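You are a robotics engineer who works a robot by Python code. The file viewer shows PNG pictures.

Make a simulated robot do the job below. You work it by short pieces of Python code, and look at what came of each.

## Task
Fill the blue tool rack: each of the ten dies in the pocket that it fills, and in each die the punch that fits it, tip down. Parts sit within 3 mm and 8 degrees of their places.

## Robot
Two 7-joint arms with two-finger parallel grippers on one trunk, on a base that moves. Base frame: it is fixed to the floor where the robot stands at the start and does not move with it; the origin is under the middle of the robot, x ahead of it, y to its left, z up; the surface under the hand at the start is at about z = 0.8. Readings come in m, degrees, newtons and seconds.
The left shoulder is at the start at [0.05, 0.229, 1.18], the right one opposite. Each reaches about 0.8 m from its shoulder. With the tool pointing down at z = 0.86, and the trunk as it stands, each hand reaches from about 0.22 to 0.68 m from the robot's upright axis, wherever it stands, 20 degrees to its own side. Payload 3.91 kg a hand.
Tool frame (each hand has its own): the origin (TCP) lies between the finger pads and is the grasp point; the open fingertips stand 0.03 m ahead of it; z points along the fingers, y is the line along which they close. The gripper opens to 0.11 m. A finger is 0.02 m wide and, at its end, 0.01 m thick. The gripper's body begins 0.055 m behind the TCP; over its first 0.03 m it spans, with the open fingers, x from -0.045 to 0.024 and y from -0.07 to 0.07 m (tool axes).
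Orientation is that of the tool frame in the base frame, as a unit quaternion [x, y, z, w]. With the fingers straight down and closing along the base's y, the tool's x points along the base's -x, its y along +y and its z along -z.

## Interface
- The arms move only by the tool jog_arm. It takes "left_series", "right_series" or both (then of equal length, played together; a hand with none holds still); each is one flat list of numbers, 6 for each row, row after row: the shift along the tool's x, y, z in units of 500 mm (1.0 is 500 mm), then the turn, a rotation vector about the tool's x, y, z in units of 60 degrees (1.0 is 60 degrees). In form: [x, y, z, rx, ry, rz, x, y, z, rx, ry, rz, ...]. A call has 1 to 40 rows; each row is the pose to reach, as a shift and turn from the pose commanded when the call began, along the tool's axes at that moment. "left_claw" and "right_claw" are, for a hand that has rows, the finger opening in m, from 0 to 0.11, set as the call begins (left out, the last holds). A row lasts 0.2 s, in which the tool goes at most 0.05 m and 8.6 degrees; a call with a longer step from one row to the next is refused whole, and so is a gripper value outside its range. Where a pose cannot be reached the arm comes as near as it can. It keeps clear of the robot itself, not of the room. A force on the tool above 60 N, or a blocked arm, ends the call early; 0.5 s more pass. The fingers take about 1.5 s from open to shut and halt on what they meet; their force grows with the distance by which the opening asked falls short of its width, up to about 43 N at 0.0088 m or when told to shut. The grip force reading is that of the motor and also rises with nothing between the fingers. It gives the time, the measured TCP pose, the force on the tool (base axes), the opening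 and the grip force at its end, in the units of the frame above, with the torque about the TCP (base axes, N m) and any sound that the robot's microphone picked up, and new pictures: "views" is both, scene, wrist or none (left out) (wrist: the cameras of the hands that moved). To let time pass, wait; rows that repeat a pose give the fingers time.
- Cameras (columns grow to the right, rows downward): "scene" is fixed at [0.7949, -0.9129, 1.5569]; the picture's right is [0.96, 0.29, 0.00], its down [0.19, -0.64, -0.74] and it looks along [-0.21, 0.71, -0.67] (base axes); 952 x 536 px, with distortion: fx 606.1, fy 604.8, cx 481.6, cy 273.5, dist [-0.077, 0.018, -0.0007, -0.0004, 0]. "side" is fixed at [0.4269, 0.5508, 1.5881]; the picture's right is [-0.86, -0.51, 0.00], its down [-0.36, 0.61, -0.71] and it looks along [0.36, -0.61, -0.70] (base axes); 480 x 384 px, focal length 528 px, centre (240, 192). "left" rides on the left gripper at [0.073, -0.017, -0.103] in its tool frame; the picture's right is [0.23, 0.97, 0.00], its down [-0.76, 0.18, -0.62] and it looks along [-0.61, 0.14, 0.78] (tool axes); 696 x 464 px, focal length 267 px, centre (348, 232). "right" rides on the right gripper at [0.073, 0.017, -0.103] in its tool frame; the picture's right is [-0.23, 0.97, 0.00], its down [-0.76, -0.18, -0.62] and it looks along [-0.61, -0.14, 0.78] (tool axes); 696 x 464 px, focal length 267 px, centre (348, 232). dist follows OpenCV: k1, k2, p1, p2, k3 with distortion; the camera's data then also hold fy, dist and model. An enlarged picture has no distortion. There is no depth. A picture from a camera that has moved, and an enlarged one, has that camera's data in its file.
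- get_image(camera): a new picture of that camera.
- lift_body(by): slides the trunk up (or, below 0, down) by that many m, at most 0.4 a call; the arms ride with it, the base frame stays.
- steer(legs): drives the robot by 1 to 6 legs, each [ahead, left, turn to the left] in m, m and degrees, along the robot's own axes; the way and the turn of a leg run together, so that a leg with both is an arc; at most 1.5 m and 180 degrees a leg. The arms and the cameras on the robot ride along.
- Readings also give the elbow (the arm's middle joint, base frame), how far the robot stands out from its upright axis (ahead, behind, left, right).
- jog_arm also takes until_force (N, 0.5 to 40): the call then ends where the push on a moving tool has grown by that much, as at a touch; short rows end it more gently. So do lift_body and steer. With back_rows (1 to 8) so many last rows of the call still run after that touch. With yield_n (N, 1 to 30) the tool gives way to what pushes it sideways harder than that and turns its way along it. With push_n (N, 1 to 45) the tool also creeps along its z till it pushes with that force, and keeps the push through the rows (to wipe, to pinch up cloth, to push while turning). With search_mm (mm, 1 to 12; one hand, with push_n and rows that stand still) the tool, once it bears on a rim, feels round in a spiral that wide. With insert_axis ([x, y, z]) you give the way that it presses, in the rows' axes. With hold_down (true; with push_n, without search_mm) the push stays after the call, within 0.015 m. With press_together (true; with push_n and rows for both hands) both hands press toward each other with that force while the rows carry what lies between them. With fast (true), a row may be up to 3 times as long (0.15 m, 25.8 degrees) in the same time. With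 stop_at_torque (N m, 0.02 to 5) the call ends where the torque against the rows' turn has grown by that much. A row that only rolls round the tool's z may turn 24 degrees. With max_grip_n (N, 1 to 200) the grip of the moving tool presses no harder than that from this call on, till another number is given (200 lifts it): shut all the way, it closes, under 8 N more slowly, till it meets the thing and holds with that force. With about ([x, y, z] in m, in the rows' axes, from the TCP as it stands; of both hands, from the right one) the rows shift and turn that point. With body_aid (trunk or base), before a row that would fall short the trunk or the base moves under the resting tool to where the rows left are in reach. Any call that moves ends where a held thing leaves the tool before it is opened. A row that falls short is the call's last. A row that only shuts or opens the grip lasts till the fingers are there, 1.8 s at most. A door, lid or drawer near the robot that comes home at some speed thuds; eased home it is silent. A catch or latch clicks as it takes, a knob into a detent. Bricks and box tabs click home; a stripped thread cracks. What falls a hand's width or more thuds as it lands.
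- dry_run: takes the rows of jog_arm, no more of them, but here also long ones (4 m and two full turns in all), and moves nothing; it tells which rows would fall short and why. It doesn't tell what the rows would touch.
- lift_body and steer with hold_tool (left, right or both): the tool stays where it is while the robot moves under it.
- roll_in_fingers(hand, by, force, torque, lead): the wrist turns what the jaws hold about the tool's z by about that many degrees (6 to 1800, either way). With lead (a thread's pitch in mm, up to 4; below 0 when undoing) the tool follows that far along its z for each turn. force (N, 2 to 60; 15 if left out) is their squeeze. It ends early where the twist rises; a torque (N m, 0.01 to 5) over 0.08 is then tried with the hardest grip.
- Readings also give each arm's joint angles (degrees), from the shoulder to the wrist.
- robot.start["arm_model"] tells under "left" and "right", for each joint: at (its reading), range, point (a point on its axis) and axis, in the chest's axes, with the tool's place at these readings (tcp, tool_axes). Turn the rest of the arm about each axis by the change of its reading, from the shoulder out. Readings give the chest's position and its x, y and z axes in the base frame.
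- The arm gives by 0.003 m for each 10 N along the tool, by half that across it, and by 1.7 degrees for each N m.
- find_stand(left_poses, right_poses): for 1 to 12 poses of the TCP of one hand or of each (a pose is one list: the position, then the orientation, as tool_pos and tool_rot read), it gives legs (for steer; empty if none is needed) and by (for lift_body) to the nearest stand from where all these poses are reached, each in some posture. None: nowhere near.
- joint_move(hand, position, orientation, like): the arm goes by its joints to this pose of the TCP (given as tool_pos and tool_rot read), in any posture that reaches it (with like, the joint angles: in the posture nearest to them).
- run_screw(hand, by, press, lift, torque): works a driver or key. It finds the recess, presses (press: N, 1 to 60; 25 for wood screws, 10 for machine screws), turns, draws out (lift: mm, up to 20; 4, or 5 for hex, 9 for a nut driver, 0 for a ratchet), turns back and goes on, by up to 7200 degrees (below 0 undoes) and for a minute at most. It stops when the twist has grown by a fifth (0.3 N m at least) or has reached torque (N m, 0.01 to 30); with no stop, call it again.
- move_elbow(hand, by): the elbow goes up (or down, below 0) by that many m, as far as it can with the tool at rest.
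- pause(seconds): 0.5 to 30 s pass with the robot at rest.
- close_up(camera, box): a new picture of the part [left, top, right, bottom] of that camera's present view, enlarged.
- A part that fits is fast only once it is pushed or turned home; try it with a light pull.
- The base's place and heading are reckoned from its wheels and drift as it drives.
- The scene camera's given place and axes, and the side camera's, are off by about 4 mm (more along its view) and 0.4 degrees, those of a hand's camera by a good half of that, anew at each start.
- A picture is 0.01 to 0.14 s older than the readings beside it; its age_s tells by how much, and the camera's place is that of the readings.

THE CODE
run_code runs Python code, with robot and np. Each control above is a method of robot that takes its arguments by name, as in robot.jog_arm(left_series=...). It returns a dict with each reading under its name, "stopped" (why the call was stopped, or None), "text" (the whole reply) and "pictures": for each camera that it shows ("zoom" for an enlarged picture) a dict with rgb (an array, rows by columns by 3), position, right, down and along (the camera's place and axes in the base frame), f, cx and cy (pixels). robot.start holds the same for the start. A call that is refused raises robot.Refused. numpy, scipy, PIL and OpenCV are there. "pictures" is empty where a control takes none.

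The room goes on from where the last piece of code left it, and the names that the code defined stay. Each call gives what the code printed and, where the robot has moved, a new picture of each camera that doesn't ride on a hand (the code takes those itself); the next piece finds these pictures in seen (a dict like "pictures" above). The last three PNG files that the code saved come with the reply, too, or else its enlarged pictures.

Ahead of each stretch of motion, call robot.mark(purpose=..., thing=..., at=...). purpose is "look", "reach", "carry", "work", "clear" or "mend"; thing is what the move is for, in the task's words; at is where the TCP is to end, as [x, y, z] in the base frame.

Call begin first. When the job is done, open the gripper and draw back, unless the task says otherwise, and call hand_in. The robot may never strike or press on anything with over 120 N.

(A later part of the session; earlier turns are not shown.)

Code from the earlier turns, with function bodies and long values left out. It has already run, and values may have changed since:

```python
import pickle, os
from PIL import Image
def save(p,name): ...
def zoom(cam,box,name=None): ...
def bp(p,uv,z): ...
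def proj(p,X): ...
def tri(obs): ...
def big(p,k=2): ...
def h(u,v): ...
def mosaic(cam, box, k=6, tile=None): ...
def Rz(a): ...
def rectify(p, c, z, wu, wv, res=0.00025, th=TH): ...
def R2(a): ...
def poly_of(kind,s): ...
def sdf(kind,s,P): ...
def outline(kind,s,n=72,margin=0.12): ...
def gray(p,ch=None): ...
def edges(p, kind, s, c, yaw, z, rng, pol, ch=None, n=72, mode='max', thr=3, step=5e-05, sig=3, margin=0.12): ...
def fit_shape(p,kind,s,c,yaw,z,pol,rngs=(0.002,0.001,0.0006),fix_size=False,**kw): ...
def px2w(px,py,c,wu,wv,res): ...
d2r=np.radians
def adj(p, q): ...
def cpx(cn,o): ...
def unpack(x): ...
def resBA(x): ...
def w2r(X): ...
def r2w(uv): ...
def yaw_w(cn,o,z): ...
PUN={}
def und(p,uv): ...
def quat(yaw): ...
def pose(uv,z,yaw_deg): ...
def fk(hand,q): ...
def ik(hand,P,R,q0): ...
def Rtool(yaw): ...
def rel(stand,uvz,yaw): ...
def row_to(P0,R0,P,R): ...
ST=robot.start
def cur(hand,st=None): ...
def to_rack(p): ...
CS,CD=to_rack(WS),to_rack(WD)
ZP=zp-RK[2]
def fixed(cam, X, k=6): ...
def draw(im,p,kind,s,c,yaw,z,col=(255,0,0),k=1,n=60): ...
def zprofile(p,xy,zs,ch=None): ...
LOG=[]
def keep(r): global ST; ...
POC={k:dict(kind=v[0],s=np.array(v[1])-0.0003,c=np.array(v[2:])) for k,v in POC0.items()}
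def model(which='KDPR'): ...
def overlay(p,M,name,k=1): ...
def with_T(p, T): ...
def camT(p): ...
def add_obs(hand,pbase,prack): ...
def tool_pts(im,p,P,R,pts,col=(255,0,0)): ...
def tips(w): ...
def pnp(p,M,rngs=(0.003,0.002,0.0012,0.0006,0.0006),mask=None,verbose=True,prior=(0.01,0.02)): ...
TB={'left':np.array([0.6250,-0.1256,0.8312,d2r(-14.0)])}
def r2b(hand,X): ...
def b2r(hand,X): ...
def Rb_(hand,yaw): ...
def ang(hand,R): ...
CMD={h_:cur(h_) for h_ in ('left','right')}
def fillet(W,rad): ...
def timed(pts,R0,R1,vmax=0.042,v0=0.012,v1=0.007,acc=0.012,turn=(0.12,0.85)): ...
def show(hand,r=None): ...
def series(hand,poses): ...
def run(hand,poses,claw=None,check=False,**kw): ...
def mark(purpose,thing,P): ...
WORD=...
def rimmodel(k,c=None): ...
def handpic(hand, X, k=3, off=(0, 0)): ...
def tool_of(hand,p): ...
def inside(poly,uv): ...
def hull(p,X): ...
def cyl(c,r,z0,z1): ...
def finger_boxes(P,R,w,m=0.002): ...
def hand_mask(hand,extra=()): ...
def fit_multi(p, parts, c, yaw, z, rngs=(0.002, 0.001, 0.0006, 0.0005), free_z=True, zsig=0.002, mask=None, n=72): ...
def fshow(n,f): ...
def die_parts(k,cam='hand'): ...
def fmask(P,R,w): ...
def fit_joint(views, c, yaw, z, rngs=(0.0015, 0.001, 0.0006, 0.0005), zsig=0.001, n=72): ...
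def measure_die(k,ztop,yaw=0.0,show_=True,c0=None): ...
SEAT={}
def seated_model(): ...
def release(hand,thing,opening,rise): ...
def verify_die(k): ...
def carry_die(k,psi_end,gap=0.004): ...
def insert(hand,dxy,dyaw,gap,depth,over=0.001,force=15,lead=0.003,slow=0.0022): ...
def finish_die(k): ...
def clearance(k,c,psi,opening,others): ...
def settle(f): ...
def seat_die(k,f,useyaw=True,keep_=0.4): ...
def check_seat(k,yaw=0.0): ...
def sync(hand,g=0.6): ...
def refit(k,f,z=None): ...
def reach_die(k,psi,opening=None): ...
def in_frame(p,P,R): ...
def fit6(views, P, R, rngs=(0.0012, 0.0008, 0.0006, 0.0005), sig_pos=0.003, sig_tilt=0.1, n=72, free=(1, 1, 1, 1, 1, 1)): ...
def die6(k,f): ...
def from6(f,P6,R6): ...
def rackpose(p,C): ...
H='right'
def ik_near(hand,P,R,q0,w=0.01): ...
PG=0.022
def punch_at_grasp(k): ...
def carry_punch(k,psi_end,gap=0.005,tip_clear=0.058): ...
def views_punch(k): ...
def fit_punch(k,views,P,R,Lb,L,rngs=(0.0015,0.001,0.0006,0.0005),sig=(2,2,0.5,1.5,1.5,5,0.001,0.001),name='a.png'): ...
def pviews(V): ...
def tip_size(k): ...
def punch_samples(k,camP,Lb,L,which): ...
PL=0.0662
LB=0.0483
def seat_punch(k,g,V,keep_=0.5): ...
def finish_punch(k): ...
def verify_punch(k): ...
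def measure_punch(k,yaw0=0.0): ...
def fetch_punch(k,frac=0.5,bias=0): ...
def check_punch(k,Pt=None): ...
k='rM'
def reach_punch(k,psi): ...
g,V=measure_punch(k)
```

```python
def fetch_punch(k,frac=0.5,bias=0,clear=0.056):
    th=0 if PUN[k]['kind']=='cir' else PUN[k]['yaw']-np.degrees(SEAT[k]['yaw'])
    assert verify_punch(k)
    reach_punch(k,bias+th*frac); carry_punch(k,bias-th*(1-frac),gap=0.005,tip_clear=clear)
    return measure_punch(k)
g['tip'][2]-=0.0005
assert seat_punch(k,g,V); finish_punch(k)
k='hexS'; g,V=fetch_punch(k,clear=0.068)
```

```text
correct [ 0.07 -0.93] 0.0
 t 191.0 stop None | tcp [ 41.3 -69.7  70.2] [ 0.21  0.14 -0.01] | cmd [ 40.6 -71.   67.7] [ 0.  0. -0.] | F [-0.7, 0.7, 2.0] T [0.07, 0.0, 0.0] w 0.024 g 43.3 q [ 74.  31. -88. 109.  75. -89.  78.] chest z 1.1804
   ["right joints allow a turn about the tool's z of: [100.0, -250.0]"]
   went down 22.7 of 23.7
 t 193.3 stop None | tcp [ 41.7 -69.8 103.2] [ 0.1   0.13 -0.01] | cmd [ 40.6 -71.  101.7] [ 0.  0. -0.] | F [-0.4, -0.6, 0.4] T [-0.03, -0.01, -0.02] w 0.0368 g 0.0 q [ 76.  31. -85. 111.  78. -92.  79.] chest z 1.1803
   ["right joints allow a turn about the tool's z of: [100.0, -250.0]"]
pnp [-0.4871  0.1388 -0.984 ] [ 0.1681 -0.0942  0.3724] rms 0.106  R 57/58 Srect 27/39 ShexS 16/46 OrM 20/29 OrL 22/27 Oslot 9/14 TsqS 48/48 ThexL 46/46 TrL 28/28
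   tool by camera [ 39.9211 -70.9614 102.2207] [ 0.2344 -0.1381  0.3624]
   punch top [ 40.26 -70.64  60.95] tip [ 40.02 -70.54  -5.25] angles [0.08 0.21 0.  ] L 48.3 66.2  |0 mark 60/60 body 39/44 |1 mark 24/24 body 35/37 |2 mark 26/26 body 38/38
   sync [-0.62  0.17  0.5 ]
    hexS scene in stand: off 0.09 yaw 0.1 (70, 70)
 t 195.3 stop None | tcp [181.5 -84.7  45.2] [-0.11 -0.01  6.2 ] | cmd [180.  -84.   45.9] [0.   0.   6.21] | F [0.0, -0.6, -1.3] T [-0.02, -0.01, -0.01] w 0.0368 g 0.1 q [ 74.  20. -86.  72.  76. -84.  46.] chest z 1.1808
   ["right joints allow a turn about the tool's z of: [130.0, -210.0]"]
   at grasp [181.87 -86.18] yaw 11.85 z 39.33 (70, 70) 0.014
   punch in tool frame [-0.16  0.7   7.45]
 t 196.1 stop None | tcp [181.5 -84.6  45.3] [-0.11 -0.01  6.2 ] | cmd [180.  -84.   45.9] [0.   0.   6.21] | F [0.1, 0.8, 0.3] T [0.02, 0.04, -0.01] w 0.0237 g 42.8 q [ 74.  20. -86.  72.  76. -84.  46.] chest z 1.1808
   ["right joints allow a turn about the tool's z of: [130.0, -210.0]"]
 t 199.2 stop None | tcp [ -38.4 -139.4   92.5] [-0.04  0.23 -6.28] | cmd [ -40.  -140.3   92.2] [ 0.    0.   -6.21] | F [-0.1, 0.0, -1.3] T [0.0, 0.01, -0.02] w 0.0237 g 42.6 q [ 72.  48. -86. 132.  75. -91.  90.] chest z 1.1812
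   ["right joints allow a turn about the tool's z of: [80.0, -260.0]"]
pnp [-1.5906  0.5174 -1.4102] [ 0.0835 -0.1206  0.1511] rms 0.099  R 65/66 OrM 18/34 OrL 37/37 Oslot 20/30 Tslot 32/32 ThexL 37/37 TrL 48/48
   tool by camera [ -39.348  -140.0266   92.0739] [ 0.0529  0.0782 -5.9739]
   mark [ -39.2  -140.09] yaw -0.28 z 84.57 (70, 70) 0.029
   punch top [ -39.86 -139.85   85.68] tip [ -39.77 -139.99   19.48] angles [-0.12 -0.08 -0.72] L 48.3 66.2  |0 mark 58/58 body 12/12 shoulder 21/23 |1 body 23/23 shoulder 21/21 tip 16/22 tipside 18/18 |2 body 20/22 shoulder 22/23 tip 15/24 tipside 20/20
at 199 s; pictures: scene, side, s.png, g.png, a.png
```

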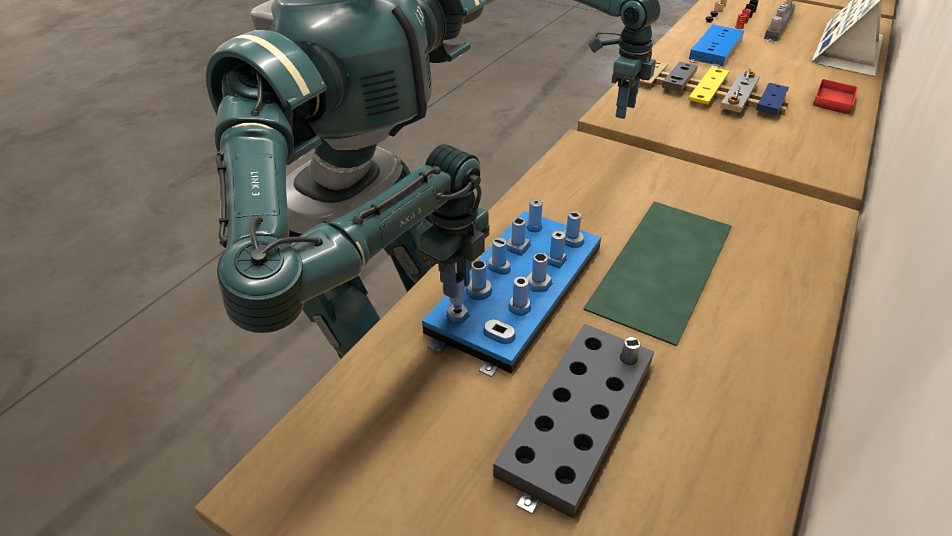

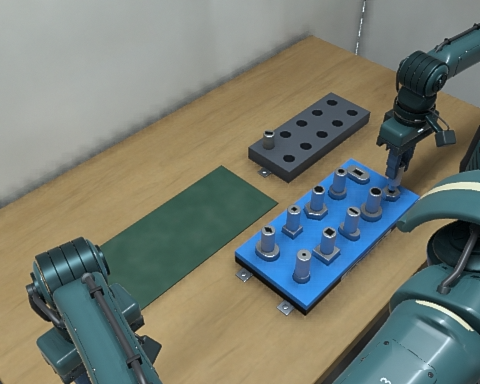

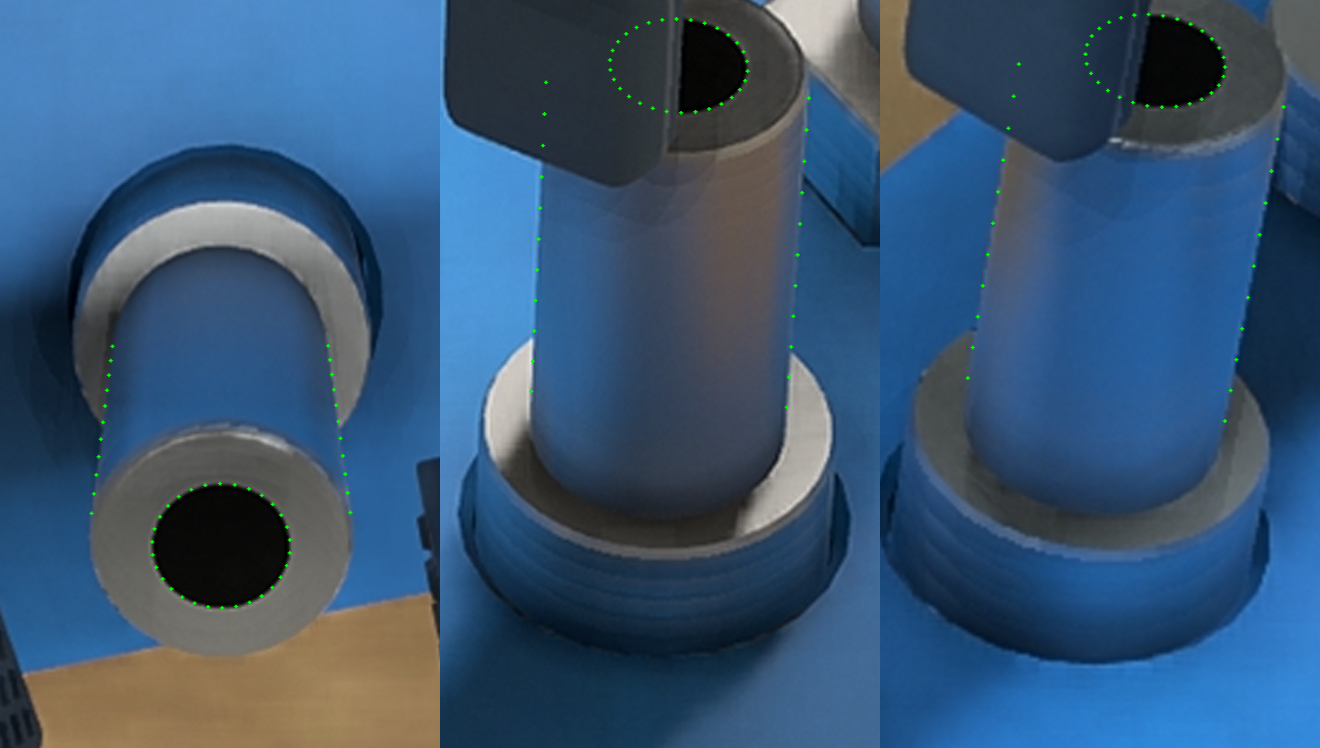

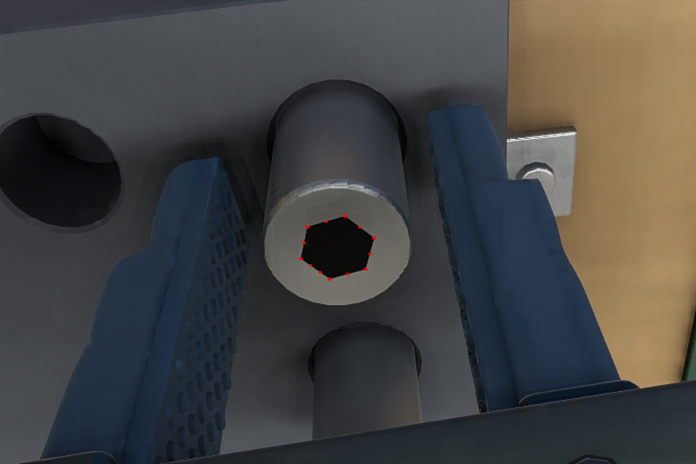

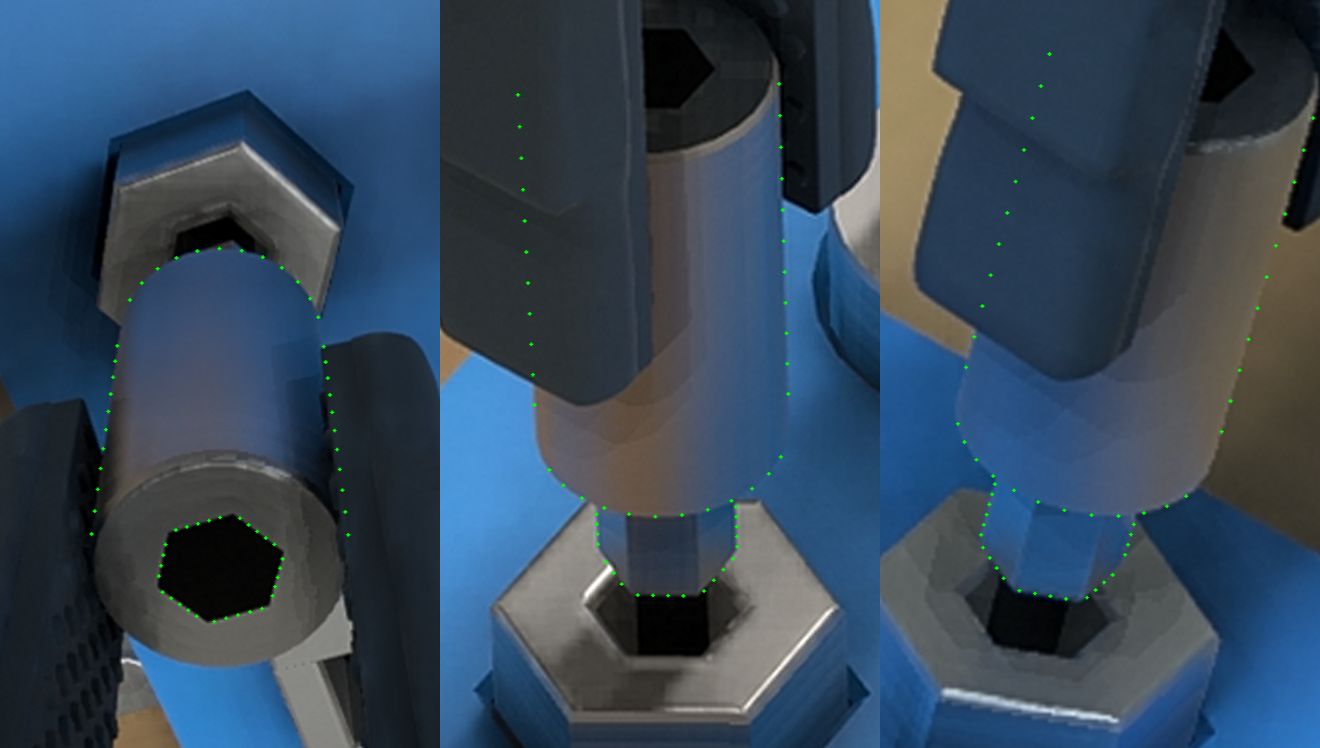

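```python
g['yaw']=d2r(-0.5)
assert seat_punch(k,g,V); finish_punch(k)
k='rect'; g,V=fetch_punch(k,clear=0.044)
```

```text
correct [ 0.09 -0.09] 0.37
 t 200.8 stop None | tcp [ -36.2 -139.5   68.5] [-0.13  0.09 -5.81] | cmd [ -40.  -140.4   67. ] [ 0.    0.   -5.84] | F [0.3, -0.5, 2.2] T [-0.02, 0.04, -0.01] w 0.0237 g 42.5 q [ 69.  48. -88. 130.  71. -89.  88.] chest z 1.1813
   ["right joints allow a turn about the tool's z of: [90.0, -260.0]"]
   went down 24.0 of 24.4
 t 203.1 stop None | tcp [ -38.8 -139.2  100.6] [-0.13  0.09 -5.81] | cmd [ -40.  -140.4  101. ] [ 0.    0.   -5.84] | F [-0.5, 0.5, -0.1] T [-0.03, 0.0, -0.02] w 0.0364 g 0.0 q [ 73.  48. -85. 132.  76. -92.  89.] chest z 1.1812
   ["right joints allow a turn about the tool's z of: [80.0, -260.0]"]
pnp [-1.9075  0.6808 -1.2929] [ 0.1402 -0.1042  0.1919] rms 0.096  R 62/63 Srect 12/12 OrM 11/21 OrL 38/39 Oslot 21/31 Tslot 48/48 ThexL 38/38 TrL 48/48 TrM 13/13
   tool by camera [ -40.1318 -140.332   100.571 ] [ 0.0352  0.0984 -5.4473]
   punch top [ -39.5  -140.05   60.97] tip [ -39.5  -140.15   -5.23] angles [-0.09 -0.    0.16] L 48.3 66.2  |0 mark 58/58 body 31/39 |1 mark 40/40 body 24/30 |2 mark 21/21 body 37/38
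   sync [-0.16  0.09 -0.45]
    rect scene in stand: off 0.06 yaw -0.3 (70, 70)
 t 206.0 stop None | tcp [240.7 -82.2  44.7] [ 0.    0.11 18.7 ] | cmd [240.  -84.   45.9] [ 0.    0.   18.66] | F [-0.2, -1.0, 0.1] T [0.0, 0.03, -0.02] w 0.0364 g 0.0 q [ 76.  10. -85.  47.  78. -83.  19.] chest z 1.1822
   ["right joints allow a turn about the tool's z of: [150.0, -190.0]"]
   at grasp [241.77 -85.09] yaw 36.9 z 39.13 (70, 70) 0.016
   punch in tool frame [ 0.27 -0.92  8.33]
 t 206.7 stop None | tcp [240.8 -82.3  44.6] [ 0.    0.11 18.7 ] | cmd [240.  -84.   45.9] [ 0.    0.   18.66] | F [-0.6, 0.9, 0.1] T [-0.01, -0.02, 0.02] w 0.0241 g 42.8 q [ 76.  10. -85.  47.  78. -83.  19.] chest z 1.1822
   ["right joints allow a turn about the tool's z of: [150.0, -190.0]"]
 t 209.6 stop None | tcp [  42.9 -139.3   93.8] [ -0.25   0.05 -18.77] | cmd [  40.6 -140.1   92.2] [  0.     0.   -18.66] | F [0.2, -1.0, -2.3] T [0.01, 0.01, 0.0] w 0.0241 g 43.5 q [ 73.  43. -83. 115.  77. -91.  89.] chest z 1.1824
   ["right joints allow a turn about the tool's z of: [80.0, -260.0]"]
pnp [-1.3534  0.7174 -0.126 ] [ 0.0663 -0.0993  0.3023] rms 0.066  R 56/59 OrM 15/34 ThexL 21/21 TrM 48/48 ThexS 43/43
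   tool by camera [  41.1643 -139.6783   93.0717] [ -0.0971   0.0255 -18.4322]
   mark [  40.4  -139.18] yaw -0.31 z 85.57 (70, 70) 0.045
   punch top [  40.   -138.77   86.74] tip [  40.29 -139.95   20.55] angles [-1.01 -0.26 -0.34] L 48.3 66.2  |0 mark 47/58 body 13/13 shoulder 21/23 |1 body 17/21 shoulder 23/23 tip 15/22 tipside 28/29 |2 body 17/24 shoulder 19/20 tip 21/23 tipside 30/31
at 210 s; pictures: scene, side, s.png, g.png, a.png
```

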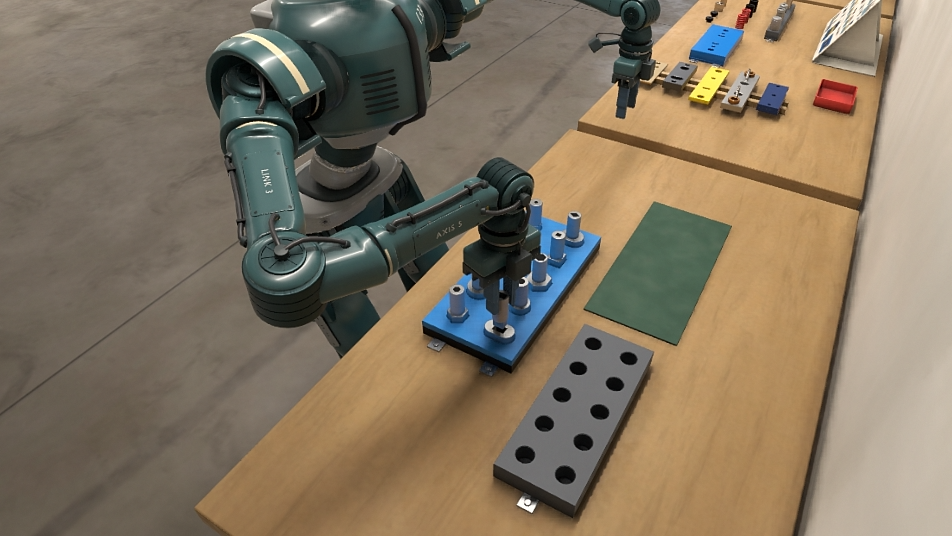

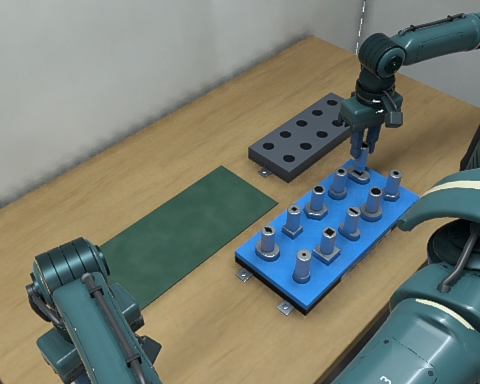

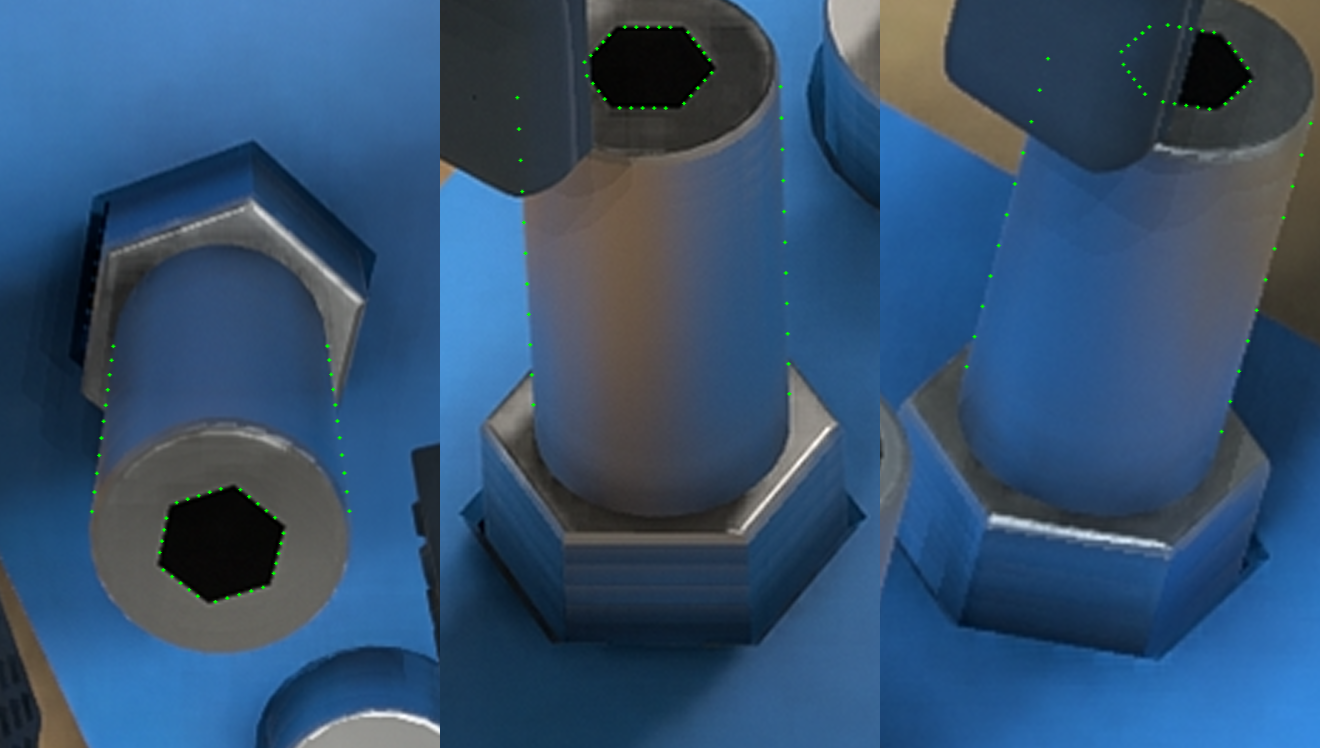

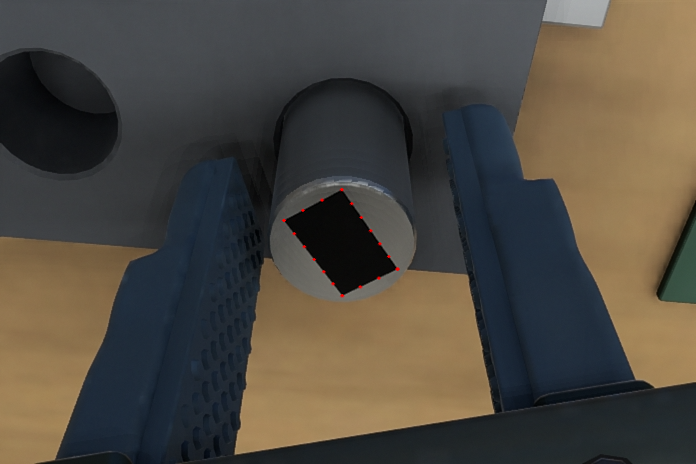

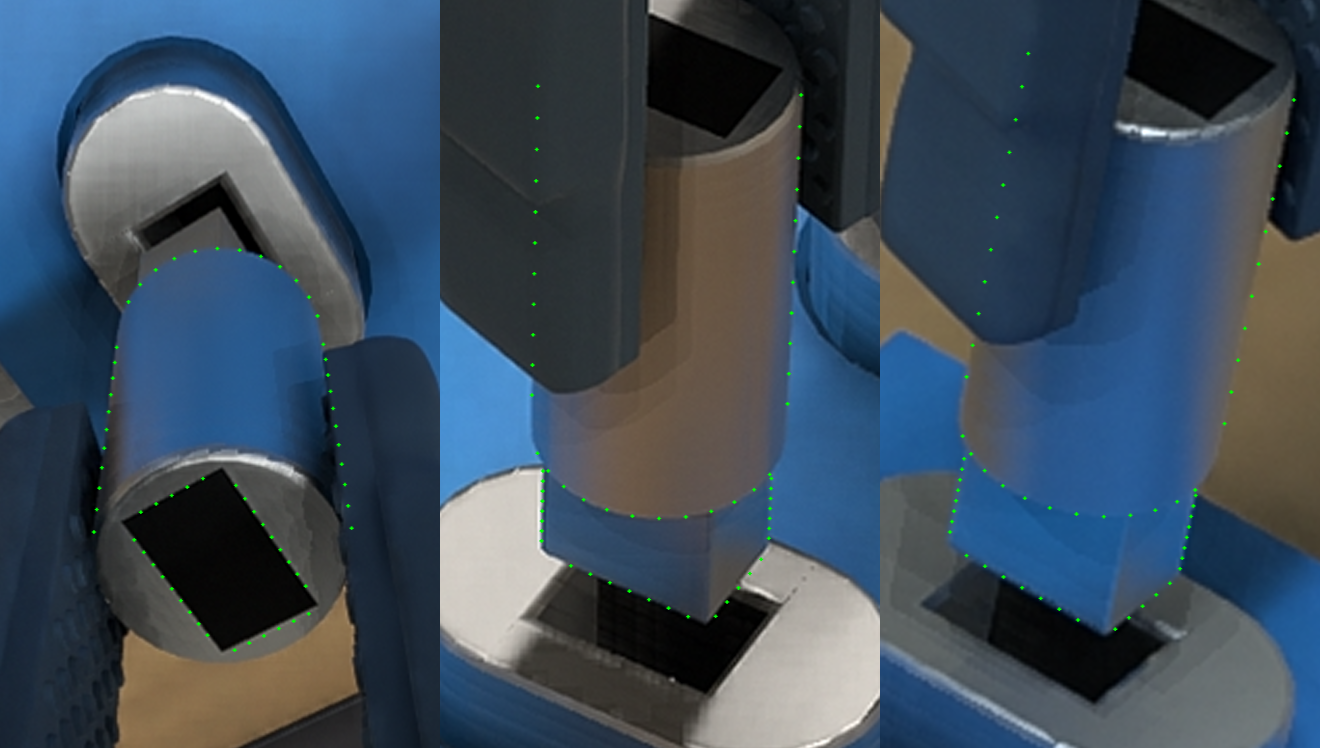

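```python
g['tip'][2]-=0.0005
assert seat_punch(k,g,V)
P0,R0=CMD[H]; Pend=r2b(H,[0.0,-0.42,0.17])
poses=[(P0,R0)]+timed(fillet([P0,P0+[0,0,0.08],Pend],[(0.042,0.10)]),R0,Rb_(H,0),v0=0.007,turn=(0.3,0.9))
mark('clear','rectangle punch',Pend)
r=run(H,poses,claw=0.045,check=True)
```

```text
correct [0.42 0.02] 0.33
 t 211.3 stop None | tcp [  43.1 -140.6   69.1] [ -0.22  -0.06 -18.16] | cmd [  41.  -140.1   66.5] [  0.     0.   -18.34] | F [-0.5, -1.3, 5.6] T [0.0, 0.08, 0.01] w 0.0241 g 43.0 q [ 71.  43. -85. 113.  74. -88.  88.] chest z 1.1815
   ["right joints allow a turn about the tool's z of: [90.0, -260.0]"]
   went down 24.7 of 24.9
 t 215.1 stop None | tcp [   1.7 -419.4  169.4] [ 0.1   0.13 -0.01] | cmd [   0. -420.  170.] [ 0.  0. -0.] | F [-0.9, 0.7, 0.6] T [-0.02, -0.02, -0.02] w 0.0451 g 0.0 q [ 74.  88. -72. 114.  90. -92.  25.] chest z 1.1813
   ["right joints allow a turn about the tool's z of: [140.0, -190.0]"]
at 215 s; pictures: scene, side
```

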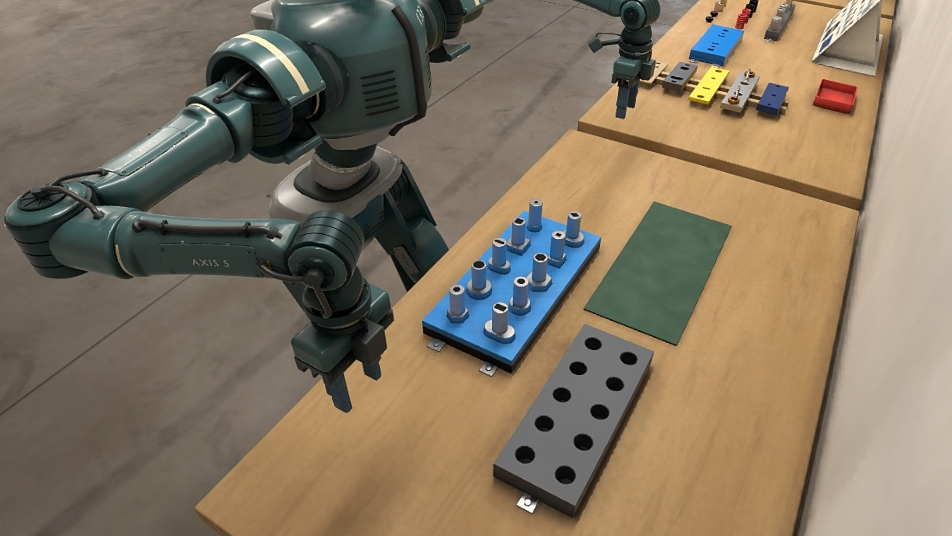

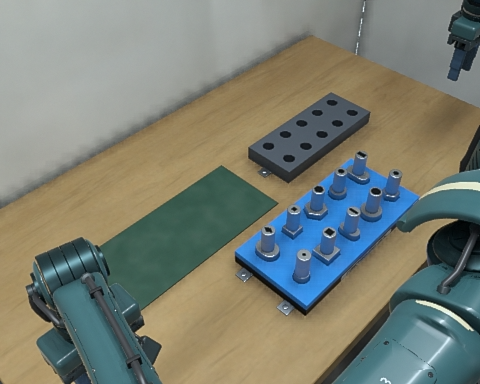

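```python
MS3=rackpose(mosaic('scene',[410,180,620,385]),CS); MD3=rackpose(mosaic('side',[225,135,425,320]),CD)
for k in POC:
    pc=POC[k]['c']; print(k)
    g=fit_punch(k,[(MS3,'mb',None),(MD3,'mb',None)],np.r_[pc,0.061],np.eye(3),LB,PL,name='tmp.png',rngs=(0.0015,0.001,0.0006,0.0005))
    print('      off pocket middle',np.round((g['P'][:2]-pc)*1000,2))
os.remove('tmp.png')
p=zoom('scene',[400,185,620,385]); save(p,'a.png')
p=zoom('side',[225,135,425,320]); Image.fromarray(big(p)).save('b.png')
print(ST['left_width'],ST['right_width'],[l for r in LOG for l in r['text'].split('\n') if 'sound' in l.lower() or 'thud' in l.lower()])
```

```text
dia
   punch top [ 40.03 140.28  60.91] tip [ 39.7  140.79  -5.29] angles [ 0.45  0.29 -0.01] L 48.3 66.2  |0 mark 60/60 body 44/44 |1 mark 60/60 body 40/44
      off pocket middle [0.03 0.28]
sqS
   punch top [39.98 70.72 60.92] tip [39.56 71.37 -5.27] angles [ 0.56  0.37 -0.2 ] L 48.3 66.2  |0 mark 60/60 body 41/43 |1 mark 60/60 body 37/42
      off pocket middle [-0.02  0.72]
hexL
   punch top [40.03 -0.71 60.95] tip [39.84 -0.36 -5.25] angles [ 0.3   0.17 -0.2 ] L 48.3 66.2  |0 mark 58/58 body 43/44 |1 mark 58/58 body 43/44
      off pocket middle [ 0.03 -0.71]
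rM
   punch top [ 40.18 -70.68  60.95] tip [ 39.89 -70.15  -5.25] angles [0.46 0.26 0.  ] L 48.3 66.2  |0 mark 60/60 body 44/44 |1 mark 60/60 body 37/40
      off pocket middle [ 0.18 -0.68]
rect
   punch top [  40.68 -140.24   60.92] tip [  40.35 -139.69   -5.28] angles [0.48 0.29 0.18] L 48.3 66.2  |0 mark 58/58 body 42/42 |1 mark 58/58 body 44/44
      off pocket middle [ 0.68 -0.24]
rS
   punch top [-39.51 139.53  60.98] tip [-39.9  140.26  -5.21] angles [0.63 0.34 0.  ] L 48.3 66.2  |0 mark 60/60 body 44/44 |1 mark 60/60 body 38/43
      off pocket middle [ 0.49 -0.47]
sqL
   punch top [-39.46  70.12  60.97] tip [-39.74  70.59  -5.23] angles [ 0.4   0.25 -0.27] L 48.3 66.2  |0 mark 60/60 body 43/43 |1 mark 60/60 body 37/42
      off pocket middle [0.54 0.12]
slot
   punch top [-40.26  -0.03  60.94] tip [-40.58   0.52  -5.26] angles [ 0.48  0.28 -0.3 ] L 48.3 66.2  |0 mark 60/60 body 40/44 |1 mark 60/60 body 41/44
      off pocket middle [-0.26 -0.03]
rL
   punch top [-40.13 -70.41  60.96] tip [-40.29 -70.11  -5.24] angles [0.26 0.14 0.  ] L 48.3 66.2  |0 mark 60/60 body 44/44 |1 mark 60/60 body 43/44
      off pocket middle [-0.13 -0.41]
hexS
   punch top [ -39.52 -140.07   60.94] tip [ -39.63 -139.98   -5.26] angles [0.08 0.09 0.17] L 48.3 66.2  |0 mark 58/58 body 42/42 |1 mark 58/58 body 43/43
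      off pocket middle [ 0.48 -0.07]
0.0503 0.0451 []
at 215 s; pictures: a.png, b.png
```

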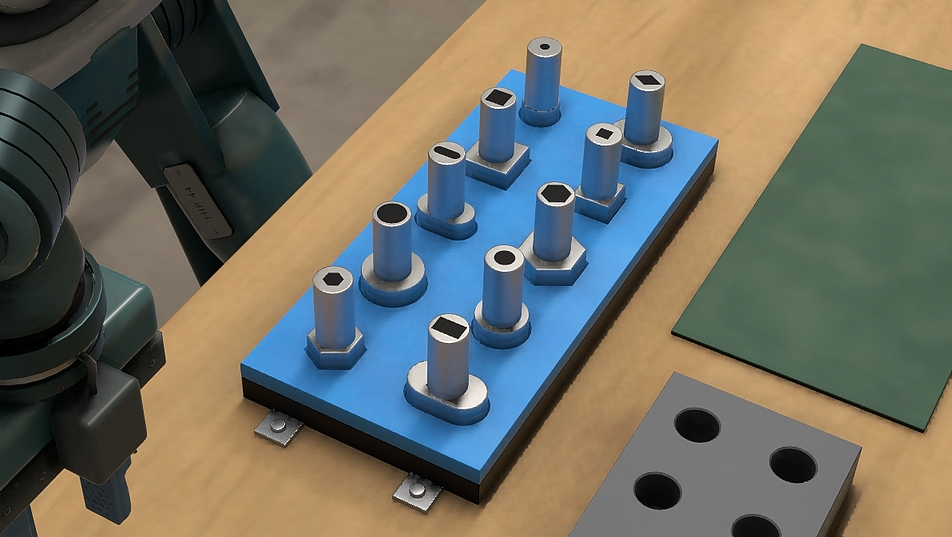

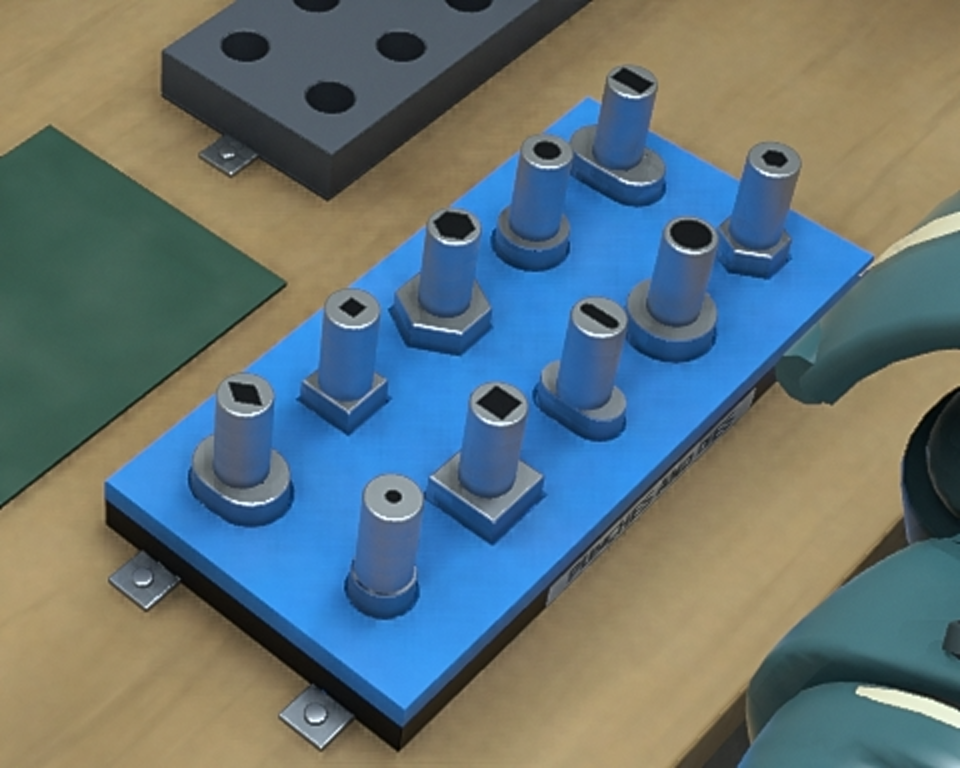

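Request:
hand_in()

```text
Handed in.
```

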